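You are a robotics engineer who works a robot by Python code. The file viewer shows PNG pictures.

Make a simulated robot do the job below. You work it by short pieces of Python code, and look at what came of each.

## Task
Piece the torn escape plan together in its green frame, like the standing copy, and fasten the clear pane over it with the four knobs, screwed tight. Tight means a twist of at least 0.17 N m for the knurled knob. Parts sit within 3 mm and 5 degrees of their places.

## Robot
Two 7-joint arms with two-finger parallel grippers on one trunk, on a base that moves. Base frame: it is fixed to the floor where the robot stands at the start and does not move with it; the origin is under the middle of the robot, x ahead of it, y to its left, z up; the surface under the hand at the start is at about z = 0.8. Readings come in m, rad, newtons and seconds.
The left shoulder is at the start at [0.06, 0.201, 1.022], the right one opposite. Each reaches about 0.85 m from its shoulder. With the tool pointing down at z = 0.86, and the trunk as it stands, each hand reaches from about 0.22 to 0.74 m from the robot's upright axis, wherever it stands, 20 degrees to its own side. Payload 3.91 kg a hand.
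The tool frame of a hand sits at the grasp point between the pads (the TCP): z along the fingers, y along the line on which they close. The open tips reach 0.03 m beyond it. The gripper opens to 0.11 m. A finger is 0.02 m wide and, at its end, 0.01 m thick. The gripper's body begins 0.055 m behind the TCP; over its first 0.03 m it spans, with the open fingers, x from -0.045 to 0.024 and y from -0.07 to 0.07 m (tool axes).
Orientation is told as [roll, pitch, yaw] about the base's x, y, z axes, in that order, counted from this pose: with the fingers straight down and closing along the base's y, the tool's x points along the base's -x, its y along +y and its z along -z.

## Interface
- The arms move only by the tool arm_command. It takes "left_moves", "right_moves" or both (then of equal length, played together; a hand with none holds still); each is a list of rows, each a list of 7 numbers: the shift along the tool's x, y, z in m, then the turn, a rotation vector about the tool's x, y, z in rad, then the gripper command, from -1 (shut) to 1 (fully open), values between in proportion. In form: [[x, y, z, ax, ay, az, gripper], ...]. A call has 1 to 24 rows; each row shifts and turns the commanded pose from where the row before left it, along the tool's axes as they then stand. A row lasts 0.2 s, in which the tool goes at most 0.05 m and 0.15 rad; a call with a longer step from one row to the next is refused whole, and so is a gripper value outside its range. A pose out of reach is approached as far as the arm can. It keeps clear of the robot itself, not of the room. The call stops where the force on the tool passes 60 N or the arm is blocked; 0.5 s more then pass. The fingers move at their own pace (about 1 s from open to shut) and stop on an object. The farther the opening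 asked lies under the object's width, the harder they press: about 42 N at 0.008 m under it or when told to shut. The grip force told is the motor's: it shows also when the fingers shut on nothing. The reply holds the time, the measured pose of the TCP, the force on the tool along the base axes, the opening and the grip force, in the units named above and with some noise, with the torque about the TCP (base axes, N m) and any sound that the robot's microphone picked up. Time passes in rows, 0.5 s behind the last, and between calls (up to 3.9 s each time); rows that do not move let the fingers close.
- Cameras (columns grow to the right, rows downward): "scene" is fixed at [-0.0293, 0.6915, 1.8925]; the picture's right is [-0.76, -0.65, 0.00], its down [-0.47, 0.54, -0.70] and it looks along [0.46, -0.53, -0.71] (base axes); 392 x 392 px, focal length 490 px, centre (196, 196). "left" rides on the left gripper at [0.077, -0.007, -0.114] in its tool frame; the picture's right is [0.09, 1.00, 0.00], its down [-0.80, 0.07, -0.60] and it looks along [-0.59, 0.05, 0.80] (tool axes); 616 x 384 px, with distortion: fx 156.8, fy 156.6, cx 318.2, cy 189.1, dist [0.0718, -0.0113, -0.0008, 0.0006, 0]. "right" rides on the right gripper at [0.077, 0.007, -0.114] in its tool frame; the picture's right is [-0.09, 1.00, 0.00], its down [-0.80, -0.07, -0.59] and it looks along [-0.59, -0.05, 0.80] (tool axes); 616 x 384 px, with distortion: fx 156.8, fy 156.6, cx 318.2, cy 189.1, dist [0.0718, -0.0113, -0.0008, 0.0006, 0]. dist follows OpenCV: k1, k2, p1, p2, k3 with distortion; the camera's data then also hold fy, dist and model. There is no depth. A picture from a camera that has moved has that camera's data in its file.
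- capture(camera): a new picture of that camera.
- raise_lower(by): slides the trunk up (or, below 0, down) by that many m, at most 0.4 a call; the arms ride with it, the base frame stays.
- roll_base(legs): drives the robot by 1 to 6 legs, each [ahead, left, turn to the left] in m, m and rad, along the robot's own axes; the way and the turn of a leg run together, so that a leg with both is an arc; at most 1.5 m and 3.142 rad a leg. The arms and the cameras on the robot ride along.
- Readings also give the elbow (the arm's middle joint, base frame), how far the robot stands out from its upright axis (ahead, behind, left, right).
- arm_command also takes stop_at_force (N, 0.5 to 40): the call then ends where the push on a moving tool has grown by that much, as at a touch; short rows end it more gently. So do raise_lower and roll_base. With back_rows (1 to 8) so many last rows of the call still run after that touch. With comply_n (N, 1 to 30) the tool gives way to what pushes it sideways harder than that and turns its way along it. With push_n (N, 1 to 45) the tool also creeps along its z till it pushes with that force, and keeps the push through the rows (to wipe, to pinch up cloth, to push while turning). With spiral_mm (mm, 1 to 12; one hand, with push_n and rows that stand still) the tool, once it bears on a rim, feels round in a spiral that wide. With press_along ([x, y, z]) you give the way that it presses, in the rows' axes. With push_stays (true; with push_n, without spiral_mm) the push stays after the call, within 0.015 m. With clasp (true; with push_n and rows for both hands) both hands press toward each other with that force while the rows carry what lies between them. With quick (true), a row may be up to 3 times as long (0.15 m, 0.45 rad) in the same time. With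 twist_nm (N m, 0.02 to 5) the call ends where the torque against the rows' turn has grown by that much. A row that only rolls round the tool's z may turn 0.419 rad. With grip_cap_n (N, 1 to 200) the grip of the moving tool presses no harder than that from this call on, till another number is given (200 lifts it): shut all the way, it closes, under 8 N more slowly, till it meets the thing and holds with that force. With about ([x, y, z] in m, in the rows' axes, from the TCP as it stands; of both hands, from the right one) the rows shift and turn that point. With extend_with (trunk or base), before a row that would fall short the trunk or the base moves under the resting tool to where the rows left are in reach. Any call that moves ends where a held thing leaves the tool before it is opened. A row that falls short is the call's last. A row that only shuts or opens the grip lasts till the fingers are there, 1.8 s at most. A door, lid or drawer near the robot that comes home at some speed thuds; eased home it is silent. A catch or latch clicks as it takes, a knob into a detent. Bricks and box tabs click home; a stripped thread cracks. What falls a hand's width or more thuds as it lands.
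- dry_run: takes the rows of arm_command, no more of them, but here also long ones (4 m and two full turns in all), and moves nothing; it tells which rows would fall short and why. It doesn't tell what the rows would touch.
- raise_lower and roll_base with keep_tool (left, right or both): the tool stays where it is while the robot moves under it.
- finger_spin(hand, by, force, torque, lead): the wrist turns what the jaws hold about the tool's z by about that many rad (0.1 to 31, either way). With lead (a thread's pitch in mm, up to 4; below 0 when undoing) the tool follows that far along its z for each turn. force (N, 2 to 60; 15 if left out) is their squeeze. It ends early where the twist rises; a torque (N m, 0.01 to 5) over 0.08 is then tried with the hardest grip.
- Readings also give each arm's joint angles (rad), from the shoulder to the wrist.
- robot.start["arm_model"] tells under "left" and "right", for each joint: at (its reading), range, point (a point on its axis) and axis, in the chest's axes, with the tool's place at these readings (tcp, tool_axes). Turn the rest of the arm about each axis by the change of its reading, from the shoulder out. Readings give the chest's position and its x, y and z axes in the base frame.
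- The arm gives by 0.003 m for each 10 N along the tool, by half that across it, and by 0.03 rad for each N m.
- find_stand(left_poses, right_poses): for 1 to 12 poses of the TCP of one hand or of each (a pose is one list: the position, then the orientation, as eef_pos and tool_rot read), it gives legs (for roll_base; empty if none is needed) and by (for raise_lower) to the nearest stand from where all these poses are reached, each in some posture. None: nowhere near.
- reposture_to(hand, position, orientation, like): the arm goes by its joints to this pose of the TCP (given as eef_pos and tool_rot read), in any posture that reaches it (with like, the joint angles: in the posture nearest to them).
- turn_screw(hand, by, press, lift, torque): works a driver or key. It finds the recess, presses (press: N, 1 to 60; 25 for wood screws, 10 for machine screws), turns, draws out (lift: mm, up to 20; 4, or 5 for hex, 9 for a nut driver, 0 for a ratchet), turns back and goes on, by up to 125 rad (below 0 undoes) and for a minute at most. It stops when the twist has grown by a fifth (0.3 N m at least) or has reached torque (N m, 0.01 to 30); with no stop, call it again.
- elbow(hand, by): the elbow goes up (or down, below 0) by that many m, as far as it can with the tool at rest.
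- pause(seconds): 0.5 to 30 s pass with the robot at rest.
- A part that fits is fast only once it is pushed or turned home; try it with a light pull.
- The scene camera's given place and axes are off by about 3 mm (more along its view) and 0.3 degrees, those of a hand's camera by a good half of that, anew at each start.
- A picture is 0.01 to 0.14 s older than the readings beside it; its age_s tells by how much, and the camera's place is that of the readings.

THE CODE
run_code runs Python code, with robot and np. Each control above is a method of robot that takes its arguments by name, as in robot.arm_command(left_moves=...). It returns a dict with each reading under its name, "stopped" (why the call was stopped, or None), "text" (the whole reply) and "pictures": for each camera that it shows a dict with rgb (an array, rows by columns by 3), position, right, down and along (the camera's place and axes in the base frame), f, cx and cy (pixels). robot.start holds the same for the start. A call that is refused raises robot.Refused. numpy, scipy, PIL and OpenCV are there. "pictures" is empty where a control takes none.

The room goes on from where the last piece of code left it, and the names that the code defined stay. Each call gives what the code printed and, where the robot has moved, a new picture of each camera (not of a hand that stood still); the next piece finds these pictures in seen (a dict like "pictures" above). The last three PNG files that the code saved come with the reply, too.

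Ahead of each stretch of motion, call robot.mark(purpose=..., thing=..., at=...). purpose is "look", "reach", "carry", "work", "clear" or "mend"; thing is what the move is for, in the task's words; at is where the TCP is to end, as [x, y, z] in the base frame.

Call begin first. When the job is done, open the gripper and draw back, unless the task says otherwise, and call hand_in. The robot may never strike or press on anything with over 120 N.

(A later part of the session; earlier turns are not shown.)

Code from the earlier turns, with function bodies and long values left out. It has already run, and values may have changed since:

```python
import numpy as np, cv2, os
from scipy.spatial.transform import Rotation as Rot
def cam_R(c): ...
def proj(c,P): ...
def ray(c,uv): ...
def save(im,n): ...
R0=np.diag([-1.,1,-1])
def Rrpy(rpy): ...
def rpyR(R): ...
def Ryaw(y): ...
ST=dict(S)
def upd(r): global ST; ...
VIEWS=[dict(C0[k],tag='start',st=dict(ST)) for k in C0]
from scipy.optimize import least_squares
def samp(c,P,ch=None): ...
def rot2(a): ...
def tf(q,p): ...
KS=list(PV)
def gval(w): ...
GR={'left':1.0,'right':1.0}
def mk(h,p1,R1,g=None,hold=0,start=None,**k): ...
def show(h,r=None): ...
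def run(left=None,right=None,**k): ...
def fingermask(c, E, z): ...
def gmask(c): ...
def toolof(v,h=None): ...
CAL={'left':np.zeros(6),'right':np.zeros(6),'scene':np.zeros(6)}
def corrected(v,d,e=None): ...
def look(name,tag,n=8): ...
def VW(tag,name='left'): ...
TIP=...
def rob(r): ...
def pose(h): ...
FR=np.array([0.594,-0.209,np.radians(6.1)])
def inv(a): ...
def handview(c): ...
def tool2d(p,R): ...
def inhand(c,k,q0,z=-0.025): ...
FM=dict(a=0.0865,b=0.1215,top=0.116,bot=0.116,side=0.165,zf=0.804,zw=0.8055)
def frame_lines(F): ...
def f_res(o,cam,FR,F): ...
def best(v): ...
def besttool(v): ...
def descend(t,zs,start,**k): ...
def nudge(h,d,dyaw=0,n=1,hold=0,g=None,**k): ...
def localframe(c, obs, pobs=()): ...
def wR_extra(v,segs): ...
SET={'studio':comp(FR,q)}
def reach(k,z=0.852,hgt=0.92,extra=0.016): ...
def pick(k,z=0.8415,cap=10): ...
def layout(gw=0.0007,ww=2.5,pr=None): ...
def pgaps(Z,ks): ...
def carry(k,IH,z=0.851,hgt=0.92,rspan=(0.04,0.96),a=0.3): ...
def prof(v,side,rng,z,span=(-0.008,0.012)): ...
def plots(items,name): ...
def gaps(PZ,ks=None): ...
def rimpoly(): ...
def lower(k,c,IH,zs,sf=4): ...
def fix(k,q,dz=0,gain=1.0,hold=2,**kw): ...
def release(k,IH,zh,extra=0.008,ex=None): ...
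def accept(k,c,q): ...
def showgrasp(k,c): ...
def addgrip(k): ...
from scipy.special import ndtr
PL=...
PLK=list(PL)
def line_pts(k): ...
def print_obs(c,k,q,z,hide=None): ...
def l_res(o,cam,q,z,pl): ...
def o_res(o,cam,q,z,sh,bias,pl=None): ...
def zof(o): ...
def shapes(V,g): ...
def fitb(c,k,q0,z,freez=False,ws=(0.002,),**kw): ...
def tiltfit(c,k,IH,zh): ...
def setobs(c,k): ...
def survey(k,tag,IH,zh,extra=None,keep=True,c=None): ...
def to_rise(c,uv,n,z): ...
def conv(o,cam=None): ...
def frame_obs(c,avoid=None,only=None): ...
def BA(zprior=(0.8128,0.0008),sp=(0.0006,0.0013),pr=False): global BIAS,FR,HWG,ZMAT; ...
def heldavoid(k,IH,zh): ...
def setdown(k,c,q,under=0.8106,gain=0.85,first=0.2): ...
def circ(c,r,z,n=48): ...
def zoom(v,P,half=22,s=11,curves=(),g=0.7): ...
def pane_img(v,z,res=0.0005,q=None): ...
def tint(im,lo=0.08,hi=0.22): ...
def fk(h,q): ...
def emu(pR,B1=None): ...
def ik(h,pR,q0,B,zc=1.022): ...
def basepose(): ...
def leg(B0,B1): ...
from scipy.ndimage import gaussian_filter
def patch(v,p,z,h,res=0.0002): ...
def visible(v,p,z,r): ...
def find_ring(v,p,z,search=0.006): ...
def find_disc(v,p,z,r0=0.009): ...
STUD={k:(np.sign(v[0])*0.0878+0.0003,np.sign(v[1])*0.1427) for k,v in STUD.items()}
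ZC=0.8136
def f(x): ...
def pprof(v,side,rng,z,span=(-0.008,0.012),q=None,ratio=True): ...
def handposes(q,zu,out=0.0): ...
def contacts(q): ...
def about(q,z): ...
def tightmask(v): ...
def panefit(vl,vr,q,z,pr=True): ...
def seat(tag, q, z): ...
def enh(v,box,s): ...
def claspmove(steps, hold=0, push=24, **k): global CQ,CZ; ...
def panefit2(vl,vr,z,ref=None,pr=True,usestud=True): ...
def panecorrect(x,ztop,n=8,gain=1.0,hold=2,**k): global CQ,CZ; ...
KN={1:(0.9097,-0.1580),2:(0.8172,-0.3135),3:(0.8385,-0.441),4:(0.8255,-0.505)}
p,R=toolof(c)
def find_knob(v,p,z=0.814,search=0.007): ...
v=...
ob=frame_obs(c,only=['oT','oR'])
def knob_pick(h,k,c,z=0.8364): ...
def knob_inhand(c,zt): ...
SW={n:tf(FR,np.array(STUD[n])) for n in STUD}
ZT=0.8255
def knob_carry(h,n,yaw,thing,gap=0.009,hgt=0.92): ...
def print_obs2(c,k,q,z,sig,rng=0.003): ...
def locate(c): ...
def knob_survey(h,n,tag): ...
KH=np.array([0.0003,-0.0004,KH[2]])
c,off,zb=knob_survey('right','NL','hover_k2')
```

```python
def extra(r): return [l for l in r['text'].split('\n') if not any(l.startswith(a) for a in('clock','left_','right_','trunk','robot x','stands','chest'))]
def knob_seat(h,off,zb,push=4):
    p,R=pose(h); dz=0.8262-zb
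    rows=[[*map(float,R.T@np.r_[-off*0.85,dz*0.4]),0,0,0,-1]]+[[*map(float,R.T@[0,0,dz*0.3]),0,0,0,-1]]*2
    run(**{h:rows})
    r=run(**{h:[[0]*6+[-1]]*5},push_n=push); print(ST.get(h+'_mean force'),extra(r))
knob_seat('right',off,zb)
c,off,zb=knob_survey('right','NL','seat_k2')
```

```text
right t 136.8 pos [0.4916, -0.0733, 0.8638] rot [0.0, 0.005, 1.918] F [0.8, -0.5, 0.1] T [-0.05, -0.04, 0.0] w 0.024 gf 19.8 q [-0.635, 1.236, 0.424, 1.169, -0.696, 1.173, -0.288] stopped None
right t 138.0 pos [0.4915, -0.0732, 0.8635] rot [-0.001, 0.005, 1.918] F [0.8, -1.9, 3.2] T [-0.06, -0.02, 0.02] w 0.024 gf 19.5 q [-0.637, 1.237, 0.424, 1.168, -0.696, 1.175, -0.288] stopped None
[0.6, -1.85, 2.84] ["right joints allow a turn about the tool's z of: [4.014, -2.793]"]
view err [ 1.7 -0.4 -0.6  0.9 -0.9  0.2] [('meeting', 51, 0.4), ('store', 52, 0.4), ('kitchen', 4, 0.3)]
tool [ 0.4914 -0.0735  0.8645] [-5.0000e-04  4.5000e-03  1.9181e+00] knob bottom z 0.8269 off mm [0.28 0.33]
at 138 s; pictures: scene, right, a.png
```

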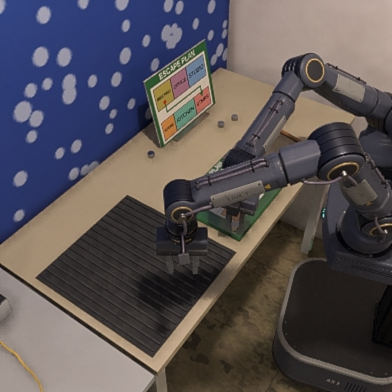

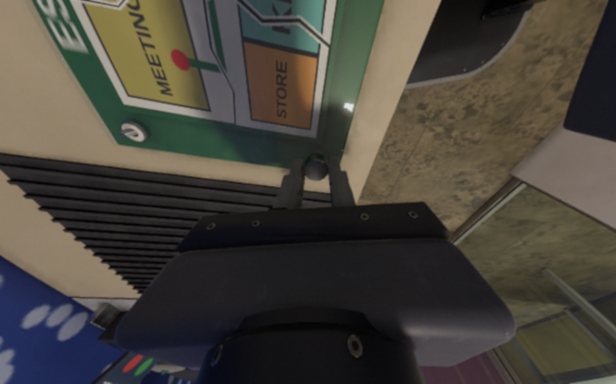

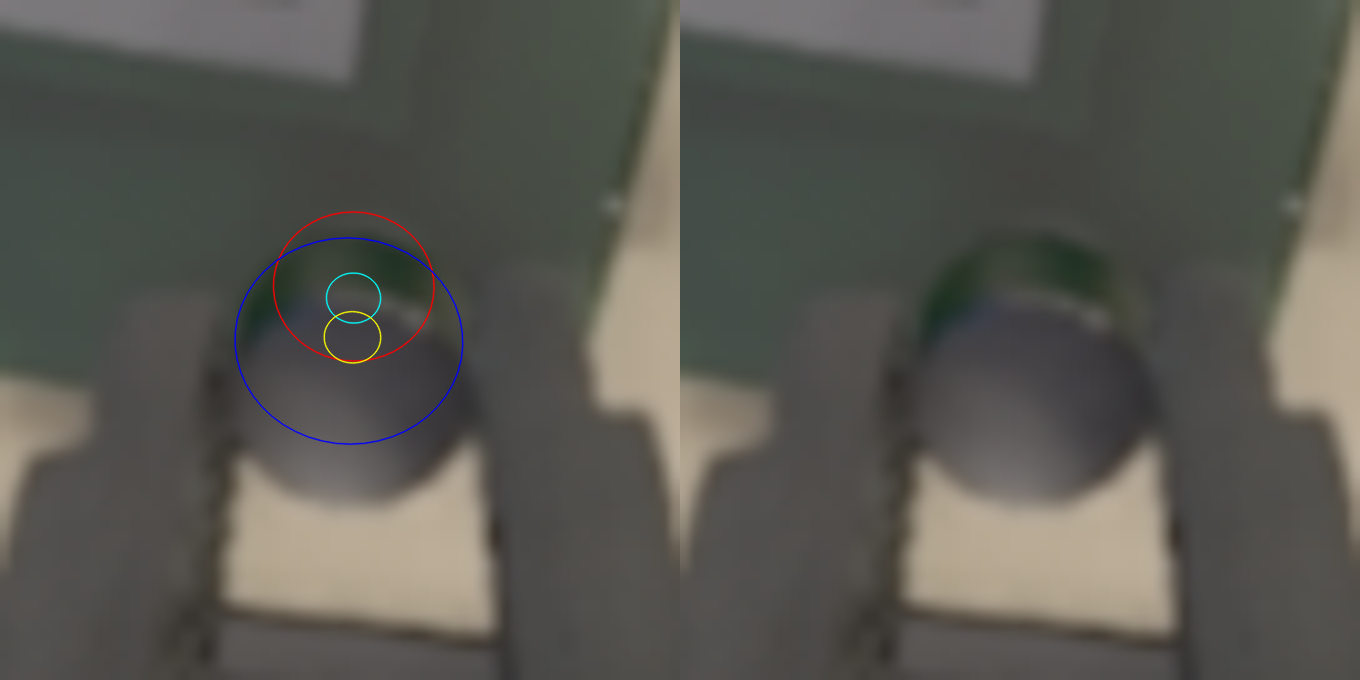

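```python
def knob_start(h,n,thing,ang=3.1,push=4):
    robot.mark(purpose='work',thing=thing,at=[*map(float,SW[n]),0.854]); k=int(np.ceil(ang/0.3))
    r=run(**{h:[[0,0,0,0,0,ang/k,-1]]*k+[[0]*6+[-1]]*2},push_n=push); print(ST.get(h+'_mean force'),extra(r))
def pulltest(h,d=0.002):
    r=run(**{h:[[0,0,-d/2,0,0,0,-1]]*2+[[0]*6+[-1]]*3}); print('pull',ST.get(h+'_mean force'),extra(r)); return ST[h+'_mean force'][2]
knob_start('right','NL','first knurled knob')
fz=pulltest('right',0.0024)
```

```text
right t 140.8 pos [0.4921, -0.0728, 0.8581] rot [0.0, -0.001, -1.185] F [1.4, -4.9, 3.3] T [-0.09, -0.02, 0.02] w 0.024 gf 19.9 q [-0.991, 1.218, -0.253, 1.169, 0.014, 1.038, 2.428] stopped None
[0.71, -4.02, 3.44] ["right joints allow a turn about the tool's z of: [1.047, -5.934]"]
right t 141.9 pos [0.4921, -0.0728, 0.8581] rot [0.0, -0.001, -1.185] F [2.8, -1.3, -1.6] T [-0.07, -0.02, 0.0] w 0.024 gf 19.6 q [-0.993, 1.215, -0.253, 1.173, 0.014, 1.035, 2.428] stopped None
pull [2.31, -1.41, -1.14] ["right joints allow a turn about the tool's z of: [1.047, -5.934]"]
at 142 s; pictures: scene, right
```

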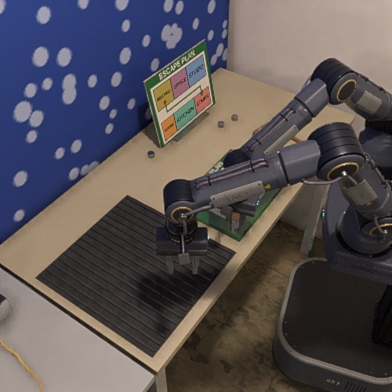

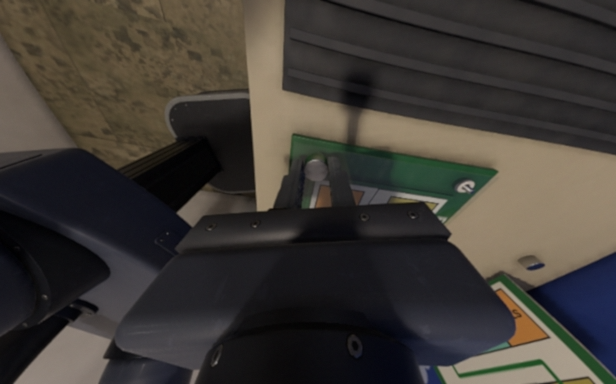

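```python
def spin(h,by=31,torque=0.25,force=12,lead=1.0):
    r=upd(robot.finger_spin(hand=h,by=by,force=force,torque=torque,lead=lead)); show(h); print(extra(r)); GR[h]=gval(ST[h+'_grip_width']); return r
r=spin('right')
def knob_look(h,n,tag):
    c=look(h,tag,14)
    try: locate(c)
    except Exception as e: print('no locate',e)
    v=best(c); ims=[zoom(v,np.r_[SW[n],0.826],half=30,s=11,curves=cv_) for cv_ in([(circ(SW[n],0.012,0.830),(255,0,0)),(circ(SW[n],0.012,0.816),(0,255,255))],[])]; save(np.hstack(ims),'a.png'); return c
c=knob_look('right','NL','spun_k2')
```

```text
right t 197.0 pos [0.4919, -0.0728, 0.857] rot [-0.015, 0.011, 1.11] F [-0.9, 0.4, -1.0] T [0.01, 0.0, -0.04] w 0.0386 gf 0.1 q [-0.833, 1.21, 0.049, 1.159, -0.325, 1.077, 0.325] stopped the twist at the wrist rose to the torque asked for
['fingers rolled: 16.476', 'strokes: 9', 'stopped: the twist at the wrist rose to the torque asked for']
view err [ 1.1 -0.8 -1.1 -0.9 -1.3  0.1] [('studio', 5, 0.6), ('centre', 63, 1.0), ('meeting', 34, 0.9), ('store', 52, 0.6), ('office', 30, 1.4), ('kitchen', 14, 0.6)]
at 197 s; pictures: scene, right, a.png
```

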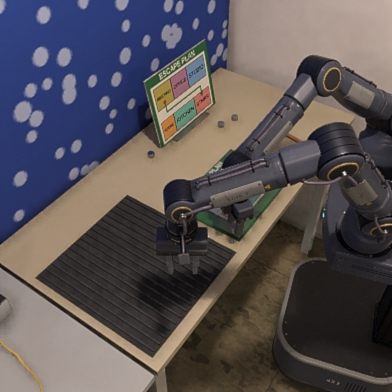

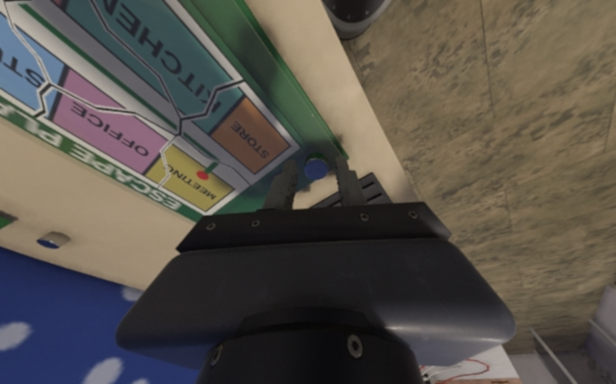

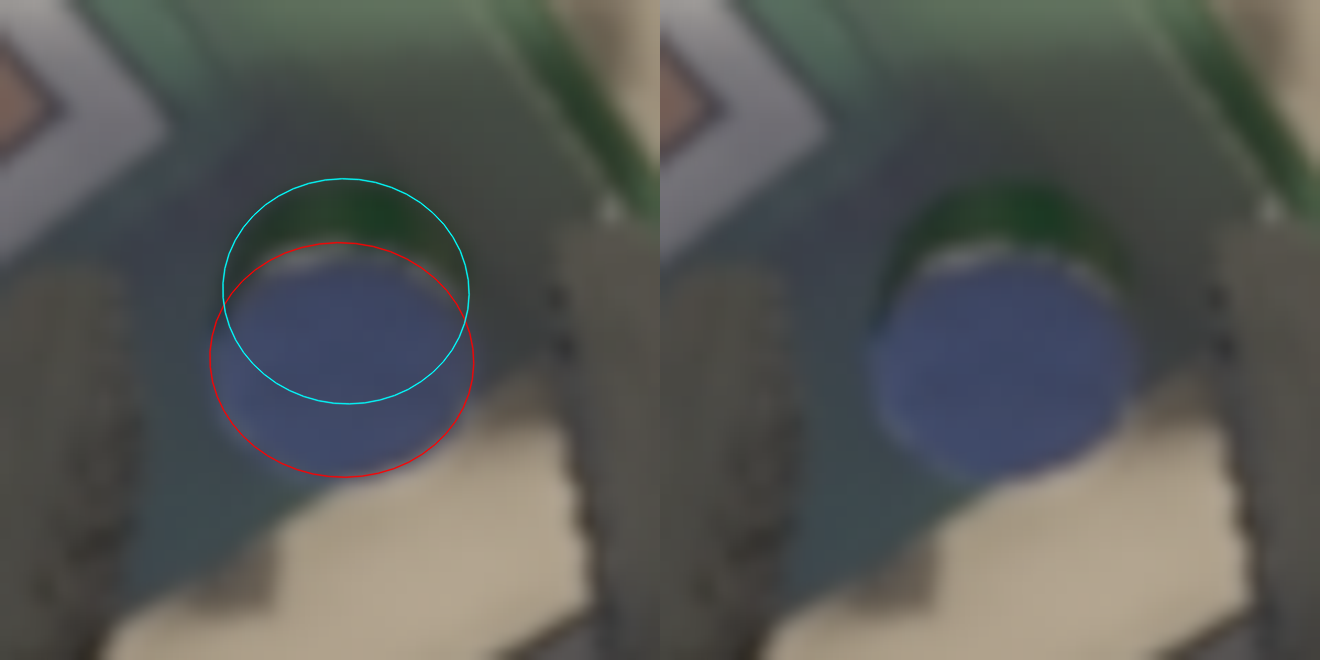

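```python
def knob_reach(h,k,yaw,thing,hgt=0.925):
    p,R=pose(h); tgt=np.r_[KN[k],0.857]
    rows=mk(h,tgt,Ryaw(np.radians(yaw)),g=gval(0.040),via=[[p[0],p[1],hgt],[p[0],p[1],hgt],[*KN[k],hgt],[*KN[k],hgt]],rspan=(0.08,0.8),wmax=0.148,a=0.3,hold=1,vmax=0.045)
    txt=robot.dry_run(**{h+'_moves':rows[:24]})['text']; print(len(rows),txt)
    if not txt.startswith('every'): return
    robot.mark(purpose='reach',thing=thing,at=[*map(float,KN[k]),0.8364]); run(**{h:rows}); p,R=pose(h); print('err',((p-tgt)*1000).round(1),rpyR(R).round(4))
    c=look(h,'over_k%d'%k,14); P,m=find_knob(c,KN[k]); print(P.round(4),m)
    save(zoom(c,P,half=40,s=8,curves=[(circ(P,0.012,0.814),(255,0,0)),(circ(P,0.012,0.80),(0,255,255))]),'a.png'); return c,m
c,m=knob_reach('right',3,15,'second knurled knob')
```

```text
18 every row is in reach
right t 200.8 pos [0.8397, -0.4408, 0.8535] rot [0.008, -0.003, 0.265] F [-0.5, -0.3, -0.3] T [-0.01, -0.01, -0.01] w 0.0386 gf 0.1 q [-0.037, 0.906, -0.215, 1.192, -0.201, 1.026, 0.124] stopped None
err [ 1.2  0.5 -2.9] [ 0.0081 -0.0022  0.2654]
[ 0.8411 -0.4428  0.814 ] 0.9724409
at 201 s; pictures: scene, right, a.png
```

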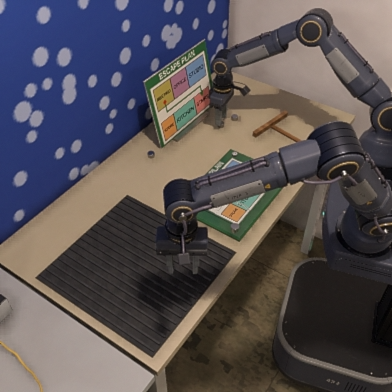

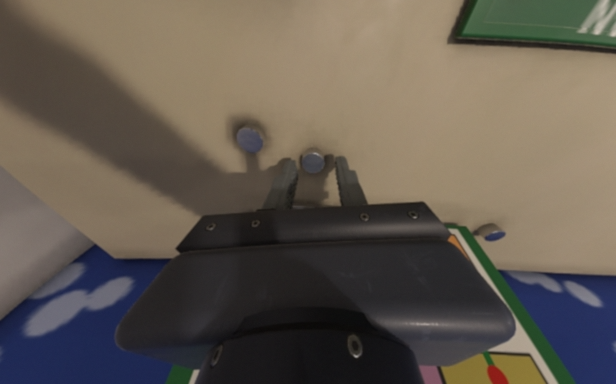

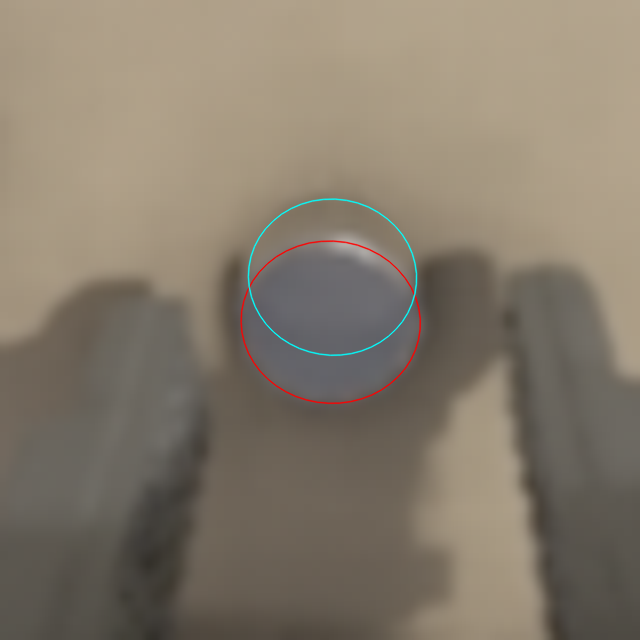

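```python
KH=knob_pick('right',3,c,z=0.836)
if abs(ST['right_grip_width']-0.024)<0.001 and abs(KH[0])<0.0018:
    KH=np.array([KH[0]-0.0002,-0.0004,KH[2]])
    knob_carry('right','NR',100,'second knurled knob')
    c,off,zb=knob_survey('right','NR','hover_k3')
```

```text
offset [ 1.3 -2.6] 0.97
right t 203.6 pos [0.8397, -0.4439, 0.8376] rot [-0.004, 0.001, 0.264] F [0.9, 0.1, 1.2] T [0.0, -0.01, -0.04] w 0.0237 gf 20.7 q [-0.03, 0.935, -0.222, 1.196, -0.208, 0.998, 0.129] stopped None
knob in hand [  1.4   0.  -23.2] 0.9
18 every row is in reach
right t 207.3 pos [0.5231, -0.3558, 0.8729] rot [-0.003, -0.001, 1.743] F [0.2, -0.4, 0.1] T [-0.01, 0.0, -0.03] w 0.0237 gf 20.5 q [-0.424, 0.553, 0.089, 2.154, -0.572, 0.691, -0.367] stopped None
err [0.7 0.7 0.4] [-2.4000e-03 -1.6000e-03  1.7427e+00]
view err [ 1.2  0.5 -1.6  0.6 -0.6 -0.7] [('studio', 47, 0.9), ('stairs', 14, 1.1)]
tool [ 0.5224 -0.3581  0.8728] [-2.7000e-03 -1.6000e-03  1.7426e+00] knob bottom z 0.8356 off mm [0.15 0.48]
at 207 s; pictures: scene, right, b.png, a.png
```

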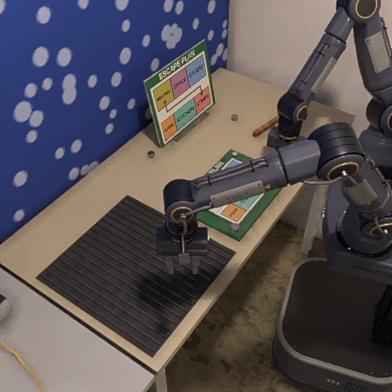

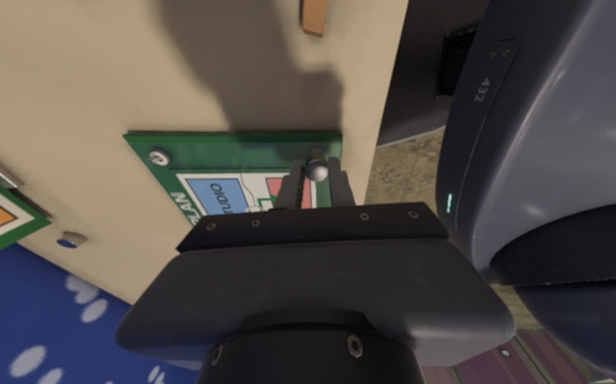

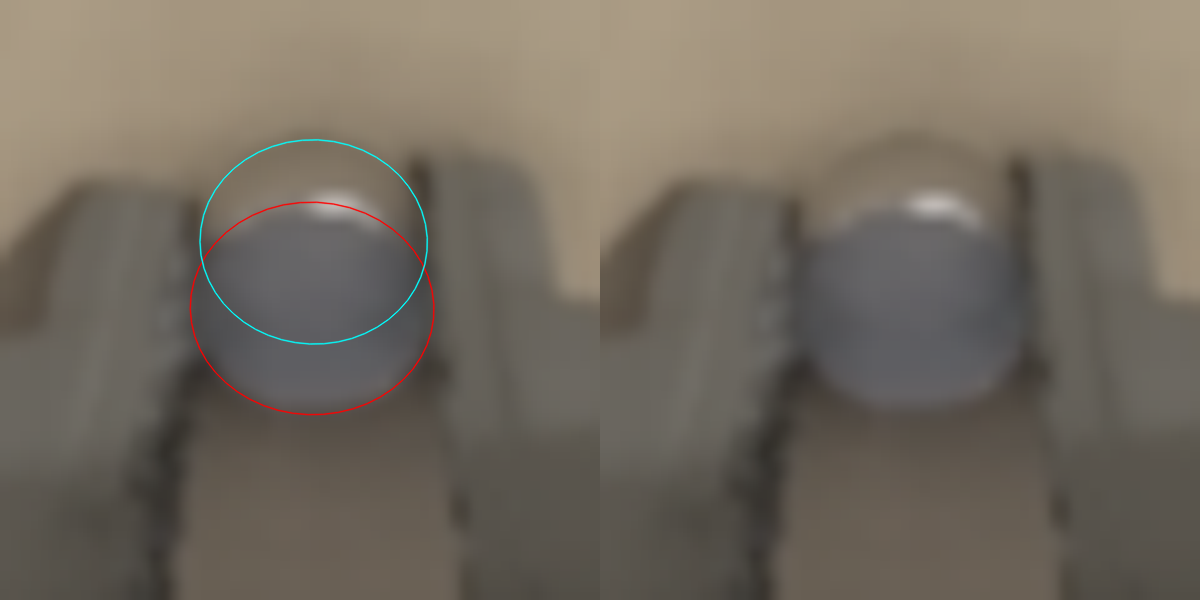

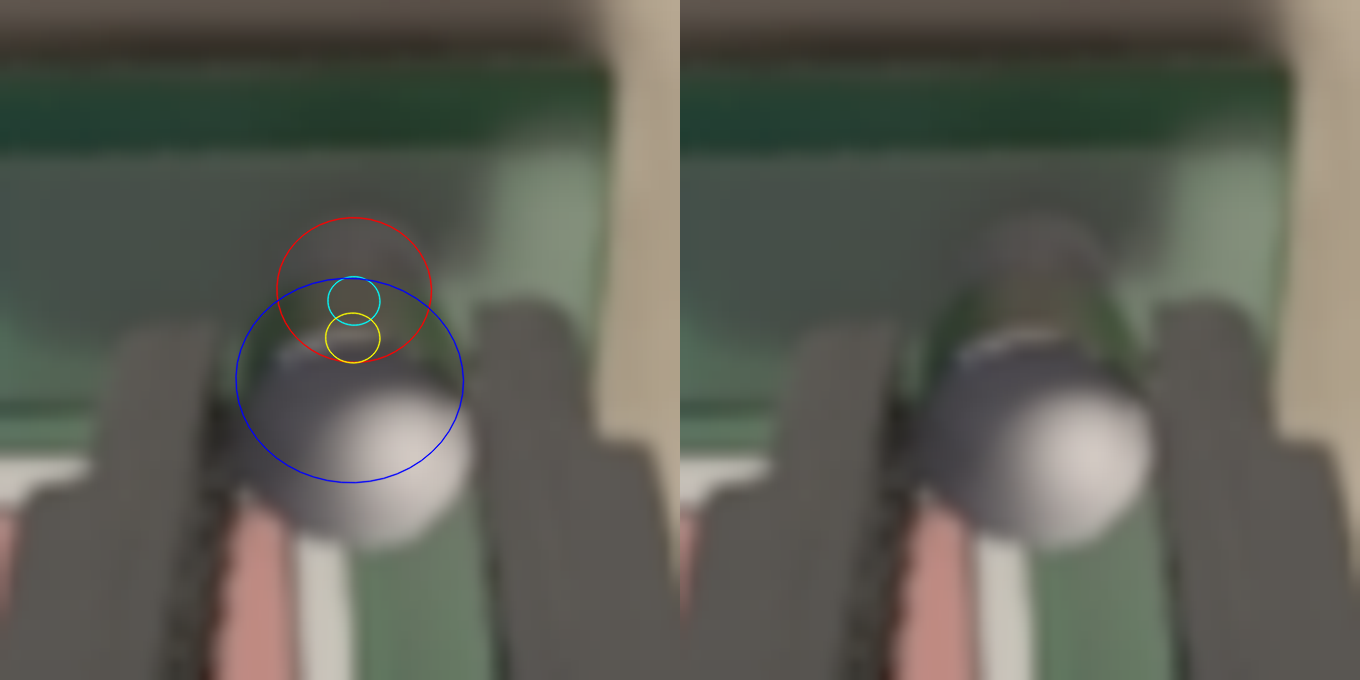

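```python
knob_seat('right',off+[-0.0001,0.0003],zb)
c,off,zb=knob_survey('right','NR','seat_k3')
def knob_start(h,n,thing,ang=3.1,push=4):
    robot.mark(purpose='work',thing=thing,at=[*map(float,SW[n]),0.855]); k=int(np.ceil(ang/0.28))
    r=run(**{h:[[0,0,0,0,0,ang/k,-1]]*k+[[0]*6+[-1]]*2},push_n=push,about=[float(-KH[0]),0,0]); print(ST.get(h+'_mean force'),extra(r))
if np.linalg.norm(off)<0.001 or zb<0.824:
    try: knob_start('right','NR','second knurled knob')
    except robot.Refused as e: print('refused',e)
```

```text
right t 208.2 pos [0.5223, -0.3598, 0.863] rot [-0.004, -0.002, 1.742] F [-1.3, -0.7, -0.1] T [-0.09, 0.01, -0.02] w 0.0237 gf 20.7 q [-0.428, 0.576, 0.073, 2.162, -0.592, 0.66, -0.351] stopped None
right t 209.4 pos [0.5221, -0.3598, 0.8593] rot [-0.004, -0.002, 1.742] F [0.8, -2.5, 4.6] T [-0.06, 0.03, 0.01] w 0.0237 gf 20.2 q [-0.428, 0.586, 0.068, 2.164, -0.6, 0.648, -0.346] stopped None
[0.39, -1.99, 1.32] ["right joints allow a turn about the tool's z of: [4.887, -3.142]"]
view err [ 1.1 -0.6 -0.3 -0.5 -0.2 -0.1] [('studio', 38, 0.8), ('stairs', 2, 0.9)]
tool [ 0.5225 -0.3598  0.8599] [-3.8000e-03 -1.3000e-03  1.7421e+00] knob bottom z 0.8227 off mm [ 0.26 -1.18]
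right t 212.5 pos [0.5222, -0.3564, 0.8574] rot [0.001, -0.003, -1.358] F [0.3, -2.5, 5.8] T [-0.05, 0.01, 0.0] w 0.0237 gf 20.3 q [-1.072, 0.73, -0.707, 2.155, 0.248, 0.569, 1.984] stopped None
[1.03, -2.36, 2.32] ["right joints allow a turn about the tool's z of: [1.745, -6.283]"]
at 213 s; pictures: scene, right, a.png
```

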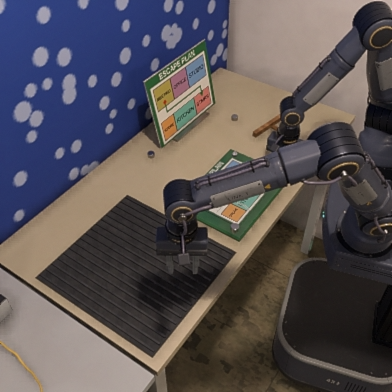

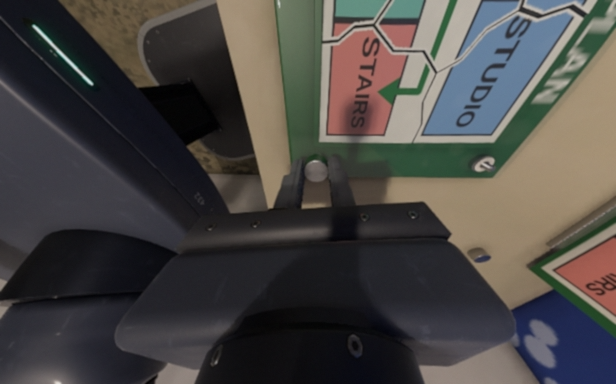

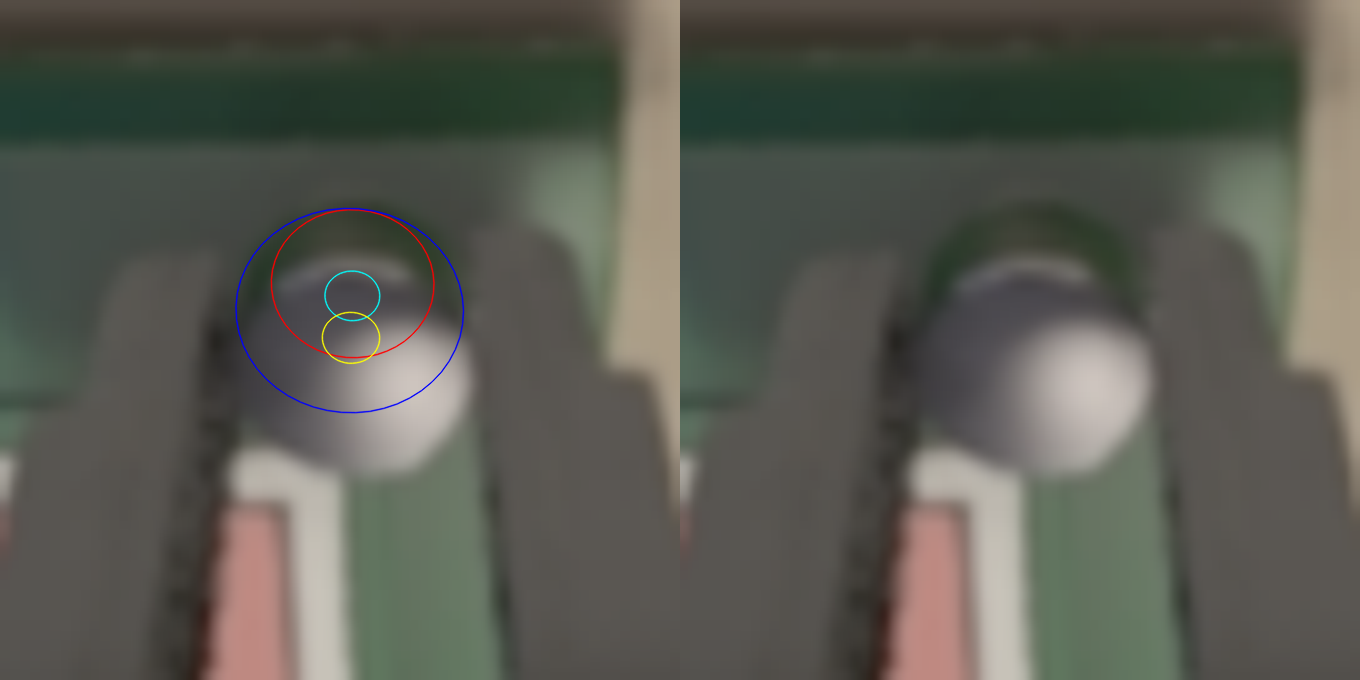

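```python
import inspect
show('right'); show('left')
print(KH, SW, KN, GR)
```

```text
right t 212.5 pos [0.5222, -0.3564, 0.8574] rot [0.001, -0.003, -1.358] F [0.3, -2.5, 5.8] T [-0.05, 0.01, 0.0] w 0.0237 gf 20.3 q [-1.072, 0.73, -0.707, 2.155, 0.248, 0.569, 1.984] stopped None
left t 212.5 pos [0.4411, 0.2004, 0.9821] rot [0.003, 0.0, -0.871] F [0.2, 0.1, 0.3] T [-0.03, -0.02, -0.02] w 0.0451 gf 0.1 q [0.4, 0.45, -0.12, 1.286, -0.265, 1.243, -1.691] stopped None
[ 0.0012   -0.0004   -0.023217] {'NL': array([ 0.49146398, -0.07356605]), 'NR': array([ 0.52252338, -0.35727095]), 'FL': array([ 0.66602102, -0.05445592]), 'FR': array([ 0.69708043, -0.33816082])} {1: (0.9097, -0.158), 2: (0.8172, -0.3135), 3: (0.8385, -0.441), 4: (0.8255, -0.505)} {'left': -0.20000000000000007, 'right': -1}
at 213 s; pictures: none, as the robot has not moved
```

```python
c,off,zb=knob_survey('right','NR','started_k3')
p,R=besttool(c); print('tool-stud mm',((p[:2]-SW['NR'])*1000).round(2))
```

```text
view err [-1.2  0.5  0.2 -0.1 -0.4 -1.5] [('studio', 53, 0.7), ('stairs', 45, 0.9), ('centre', 11, 1.6), ('kitchen', 2, 1.3)]
tool [ 0.5216 -0.3554  0.8588] [ 0.0022 -0.0039 -1.3559] knob bottom z 0.8216 off mm [-0.91  0.48]
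tool-stud mm [-0.89  1.86]
at 213 s; pictures: a.png
```

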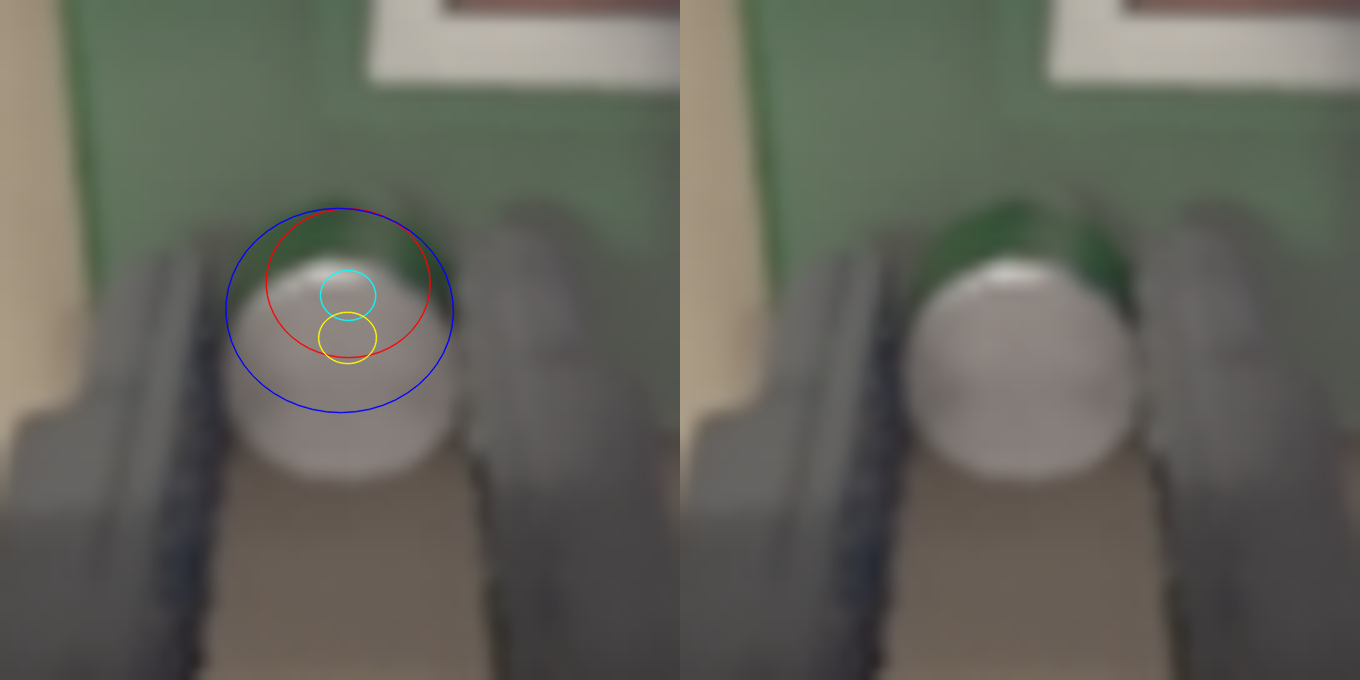

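```python
robot.mark(purpose='work',thing='second knurled knob',at=[*map(float,SW['NR']),0.855])
f=pulltest('right',0.0026)
```

```text
right t 213.6 pos [0.5222, -0.3565, 0.8574] rot [0.003, -0.003, -1.355] F [0.7, -1.6, -5.7] T [-0.05, -0.07, -0.01] w 0.0237 gf 19.9 q [-1.073, 0.728, -0.707, 2.157, 0.246, 0.569, 1.983] stopped None
pull [1.55, -1.77, -5.08] ["right joints allow a turn about the tool's z of: [1.745, -6.283]"]
at 214 s; pictures: scene
```

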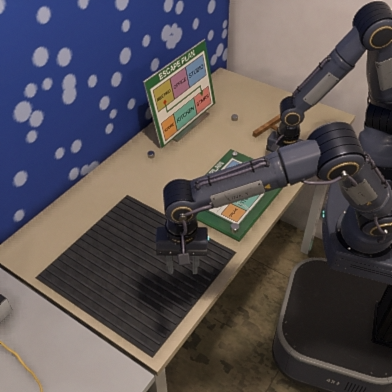

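```python
p,R=pose('right'); g=gval(0.031); GR['right']=g
rows=[[0,0,0.0014,0,0,0,-1],[0,0,0,0,0,0,g],[*map(float,R.T@np.array([0.0004,-0.0014,0])),0,0,0,g]]
run(right=rows)
r=spin('right')
c=knob_look('right','NR','spun_k3')
```

```text
right t 215.1 pos [0.5224, -0.3578, 0.8582] rot [0.002, -0.003, -1.353] F [0.2, 0.1, 0.2] T [0.0, 0.01, 0.01] w 0.0307 gf 0.0 q [-1.07, 0.728, -0.707, 2.157, 0.246, 0.569, 1.979] stopped None
right t 272.4 pos [0.5221, -0.3576, 0.8561] rot [-0.001, -0.001, -0.489] F [0.8, 0.9, 0.0] T [0.0, -0.01, 0.02] w 0.0376 gf 0.0 q [-0.965, 0.681, -0.576, 2.161, 0.073, 0.55, 1.274] stopped the twist at the wrist rose to the torque asked for
['fingers rolled: 15.778', 'strokes: 9', 'stopped: the twist at the wrist rose to the torque asked for']
view err [-0.4 -1.4 -2.3 -0.2  1.5 -2.1] [('studio', 10, 0.5), ('stairs', 28, 1.1), ('centre', 66, 0.8), ('meeting', 15, 1.3), ('store', 6, 1.1), ('office', 21, 1.3), ('kitchen', 24, 1.0)]
at 272 s; pictures: scene, right, a.png
```

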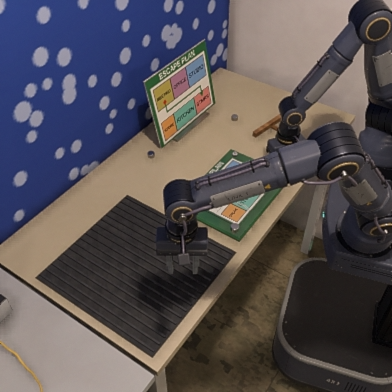

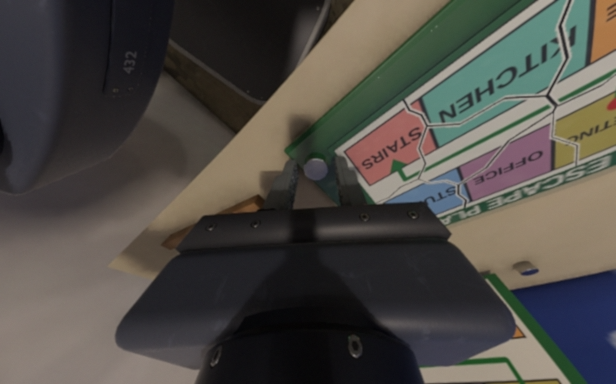

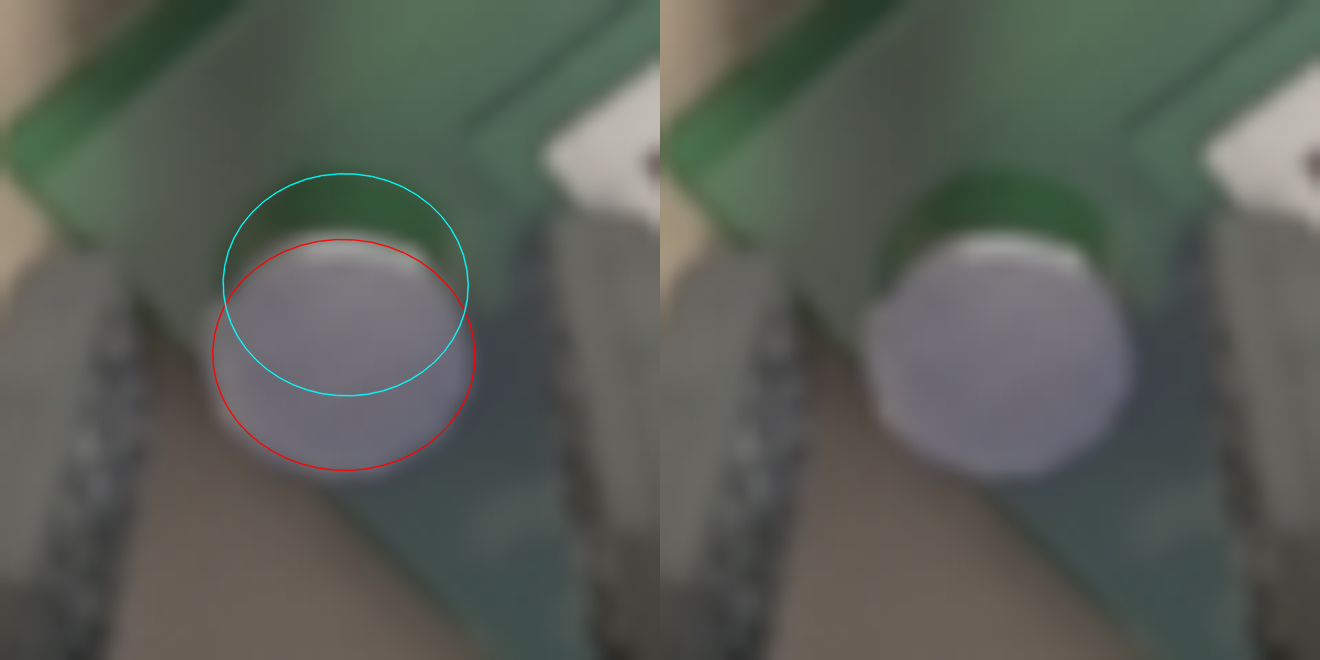

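```python
c,m=knob_reach('right',4,15,'third knurled knob')
```

```text
13 every row is in reach
right t 275.2 pos [0.8236, -0.5056, 0.8573] rot [0.005, 0.002, 0.26] F [0.1, -0.2, -0.3] T [0.01, 0.0, -0.01] w 0.0408 gf 0.0 q [-0.063, 0.817, -0.414, 1.335, -0.049, 0.955, -0.068] stopped None
err [-1.8 -0.5  0.6] [0.0046 0.0013 0.2586]
[ 0.8285 -0.5082  0.814 ] 0.9710473
at 275 s; pictures: scene, right, a.png
```

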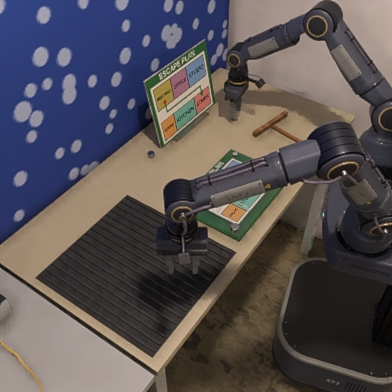

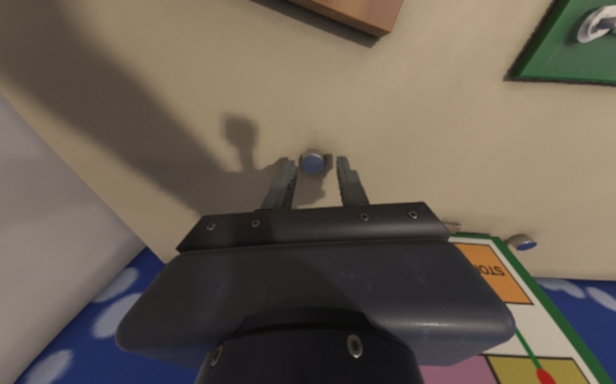

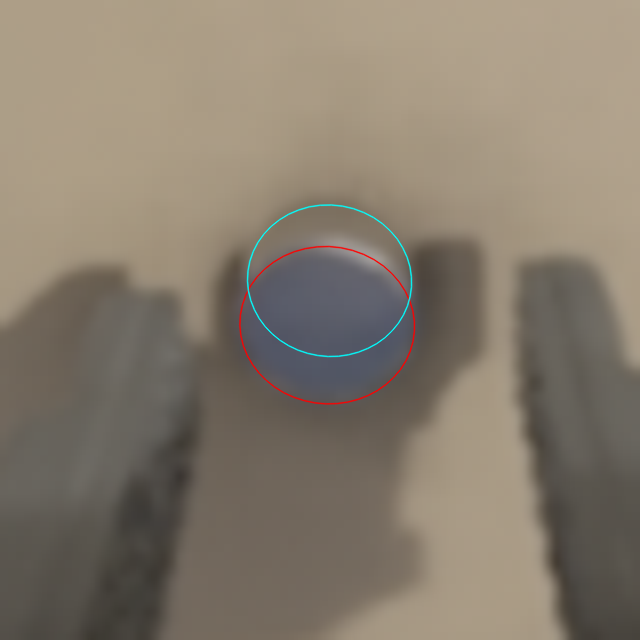

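```python
KH=knob_pick('right',4,c,z=0.836); print(KH)
```

```text
offset [ 4.4 -2.8] 0.97
right t 278.2 pos [0.8277, -0.5081, 0.8352] rot [-0.006, -0.002, 0.259] F [0.9, 0.0, -0.5] T [-0.02, -0.01, -0.03] w 0.0244 gf 20.7 q [-0.042, 0.862, -0.41, 1.328, -0.049, 0.911, -0.072] stopped None
knob in hand [  0.2   0.4 -21.3] 0.92
[ 0.0002      0.0004     -0.02134243]
at 278 s; pictures: scene, right, b.png
```

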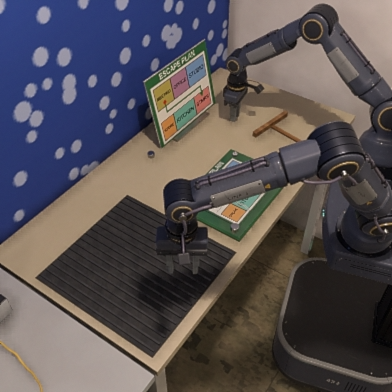

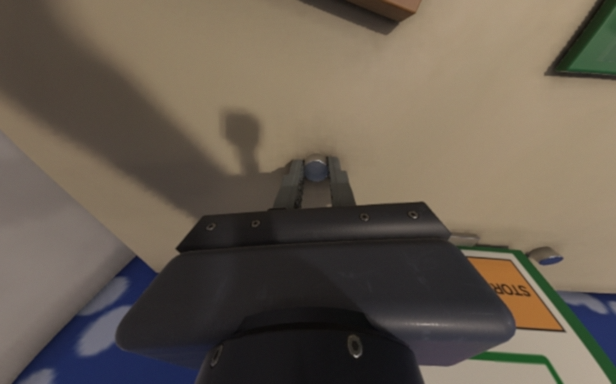

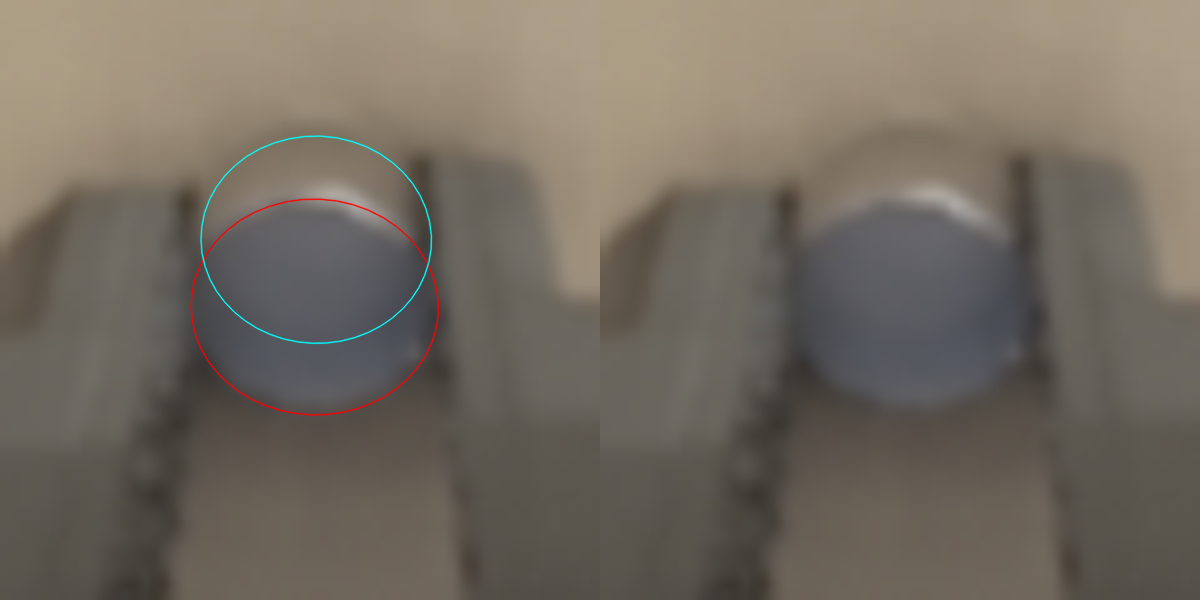

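```python
import cv2
ims=[]
for t in ['grip_k2','grip_k3','grip_k4']:
    v=VW(t,'right'); im=np.clip(v['rgb'],0,255).astype(np.uint8)[145:195,296:336]
    im=cv2.resize(im,None,fx=12,fy=12,interpolation=cv2.INTER_CUBIC)
    for y in range(0,600,60): cv2.line(im,(0,y),(15,y),(255,255,0),1)
    ims.append(im)
save(np.hstack(ims),'a.png')
```

```text
at 278 s; pictures: a.png
```

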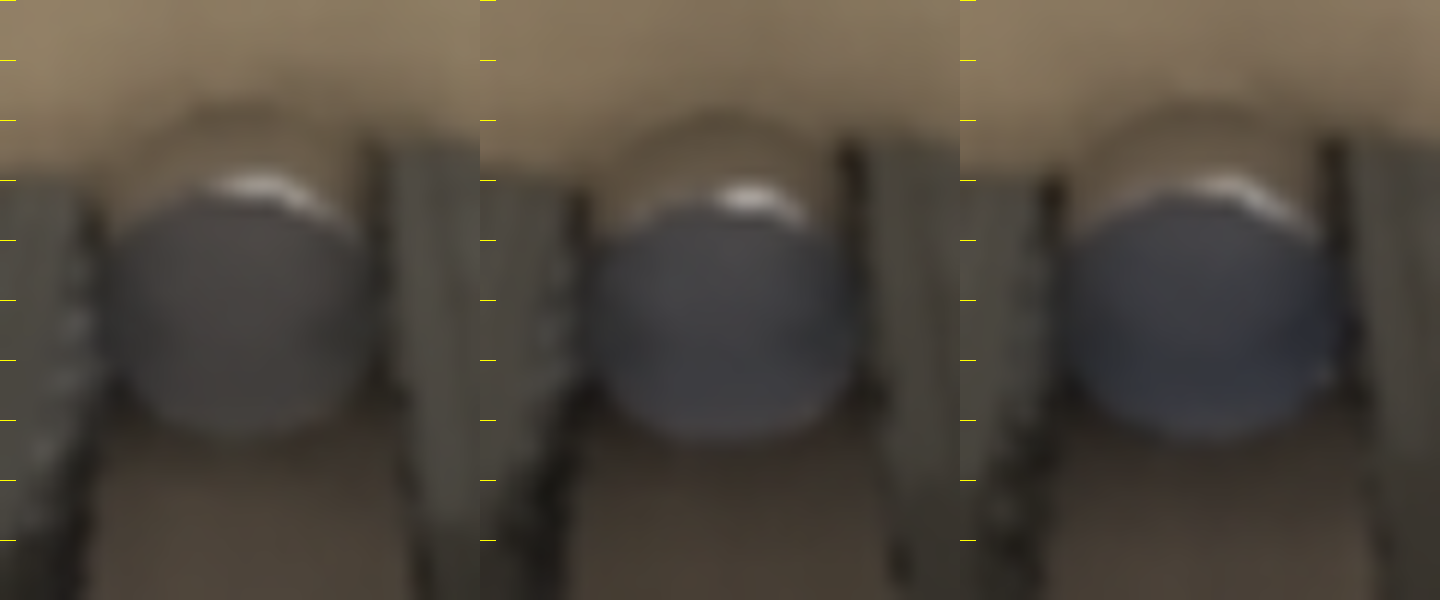

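```python
KH=np.array([0.0001,-0.0004,-0.0218])
knob_carry('right','FR',100,'third knurled knob')
c,off,zb=knob_survey('right','FR','hover_k4')
```

```text
18 every row is in reach
right t 281.9 pos [0.6985, -0.338, 0.871] rot [-0.004, -0.005, 1.746] F [-0.4, 0.3, 0.2] T [-0.03, -0.03, -0.02] w 0.0243 gf 19.8 q [-0.291, 0.764, -0.089, 1.6, -0.361, 0.881, -0.895] stopped None
err [1.2 0.2 1.4] [-0.0038 -0.0058  1.7469]
view err [ 0.  -0.8  0.2  0.9 -0.5  0.4] [('studio', 10, 0.4), ('stairs', 34, 0.6)]
tool [ 0.6982 -0.3386  0.8716] [-0.0037 -0.0056  1.7471] knob bottom z 0.8358 off mm [ 1.58 -0.05]
at 282 s; pictures: scene, right, a.png
```

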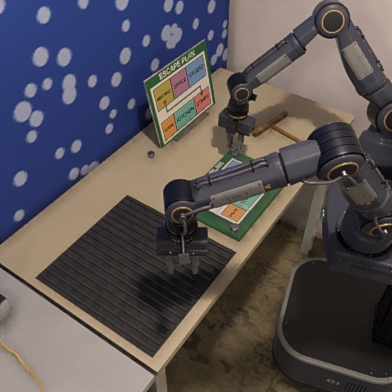

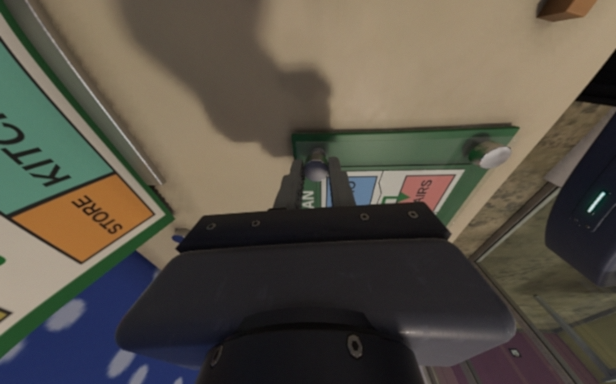

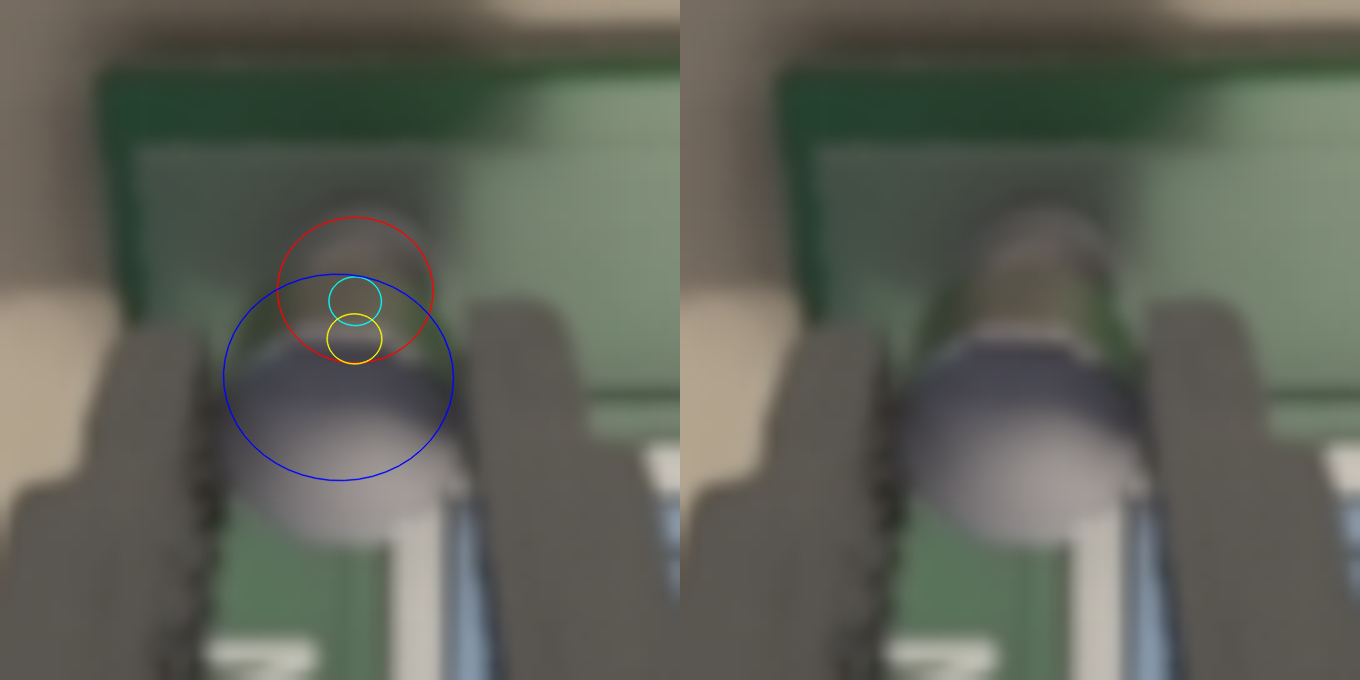

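```python
v=dict(best(c)); v['rgb']=np.clip((np.array(v['rgb'],float)-45)*3.5,0,255)
n='FR'
save(np.hstack([zoom(v,np.r_[SW[n],0.815],half=20,s=17,curves=[(circ(SW[n],0.009,ZC),(255,0,0)),(circ(SW[n],0.009,0.812),(0,255,255))]),zoom(v,np.r_[SW[n],0.815],half=20,s=17)]),'a.png')
v=best(c); n='NR'
save(np.hstack([zoom(v,np.r_[SW[n],0.826],half=34,s=10,curves=cv_) for cv_ in([(circ(SW[n],0.012,0.830),(255,0,0)),(circ(SW[n],0.012,0.816),(0,255,255))],[])]),'b.png')
```

```text
at 282 s; pictures: a.png, b.png
```

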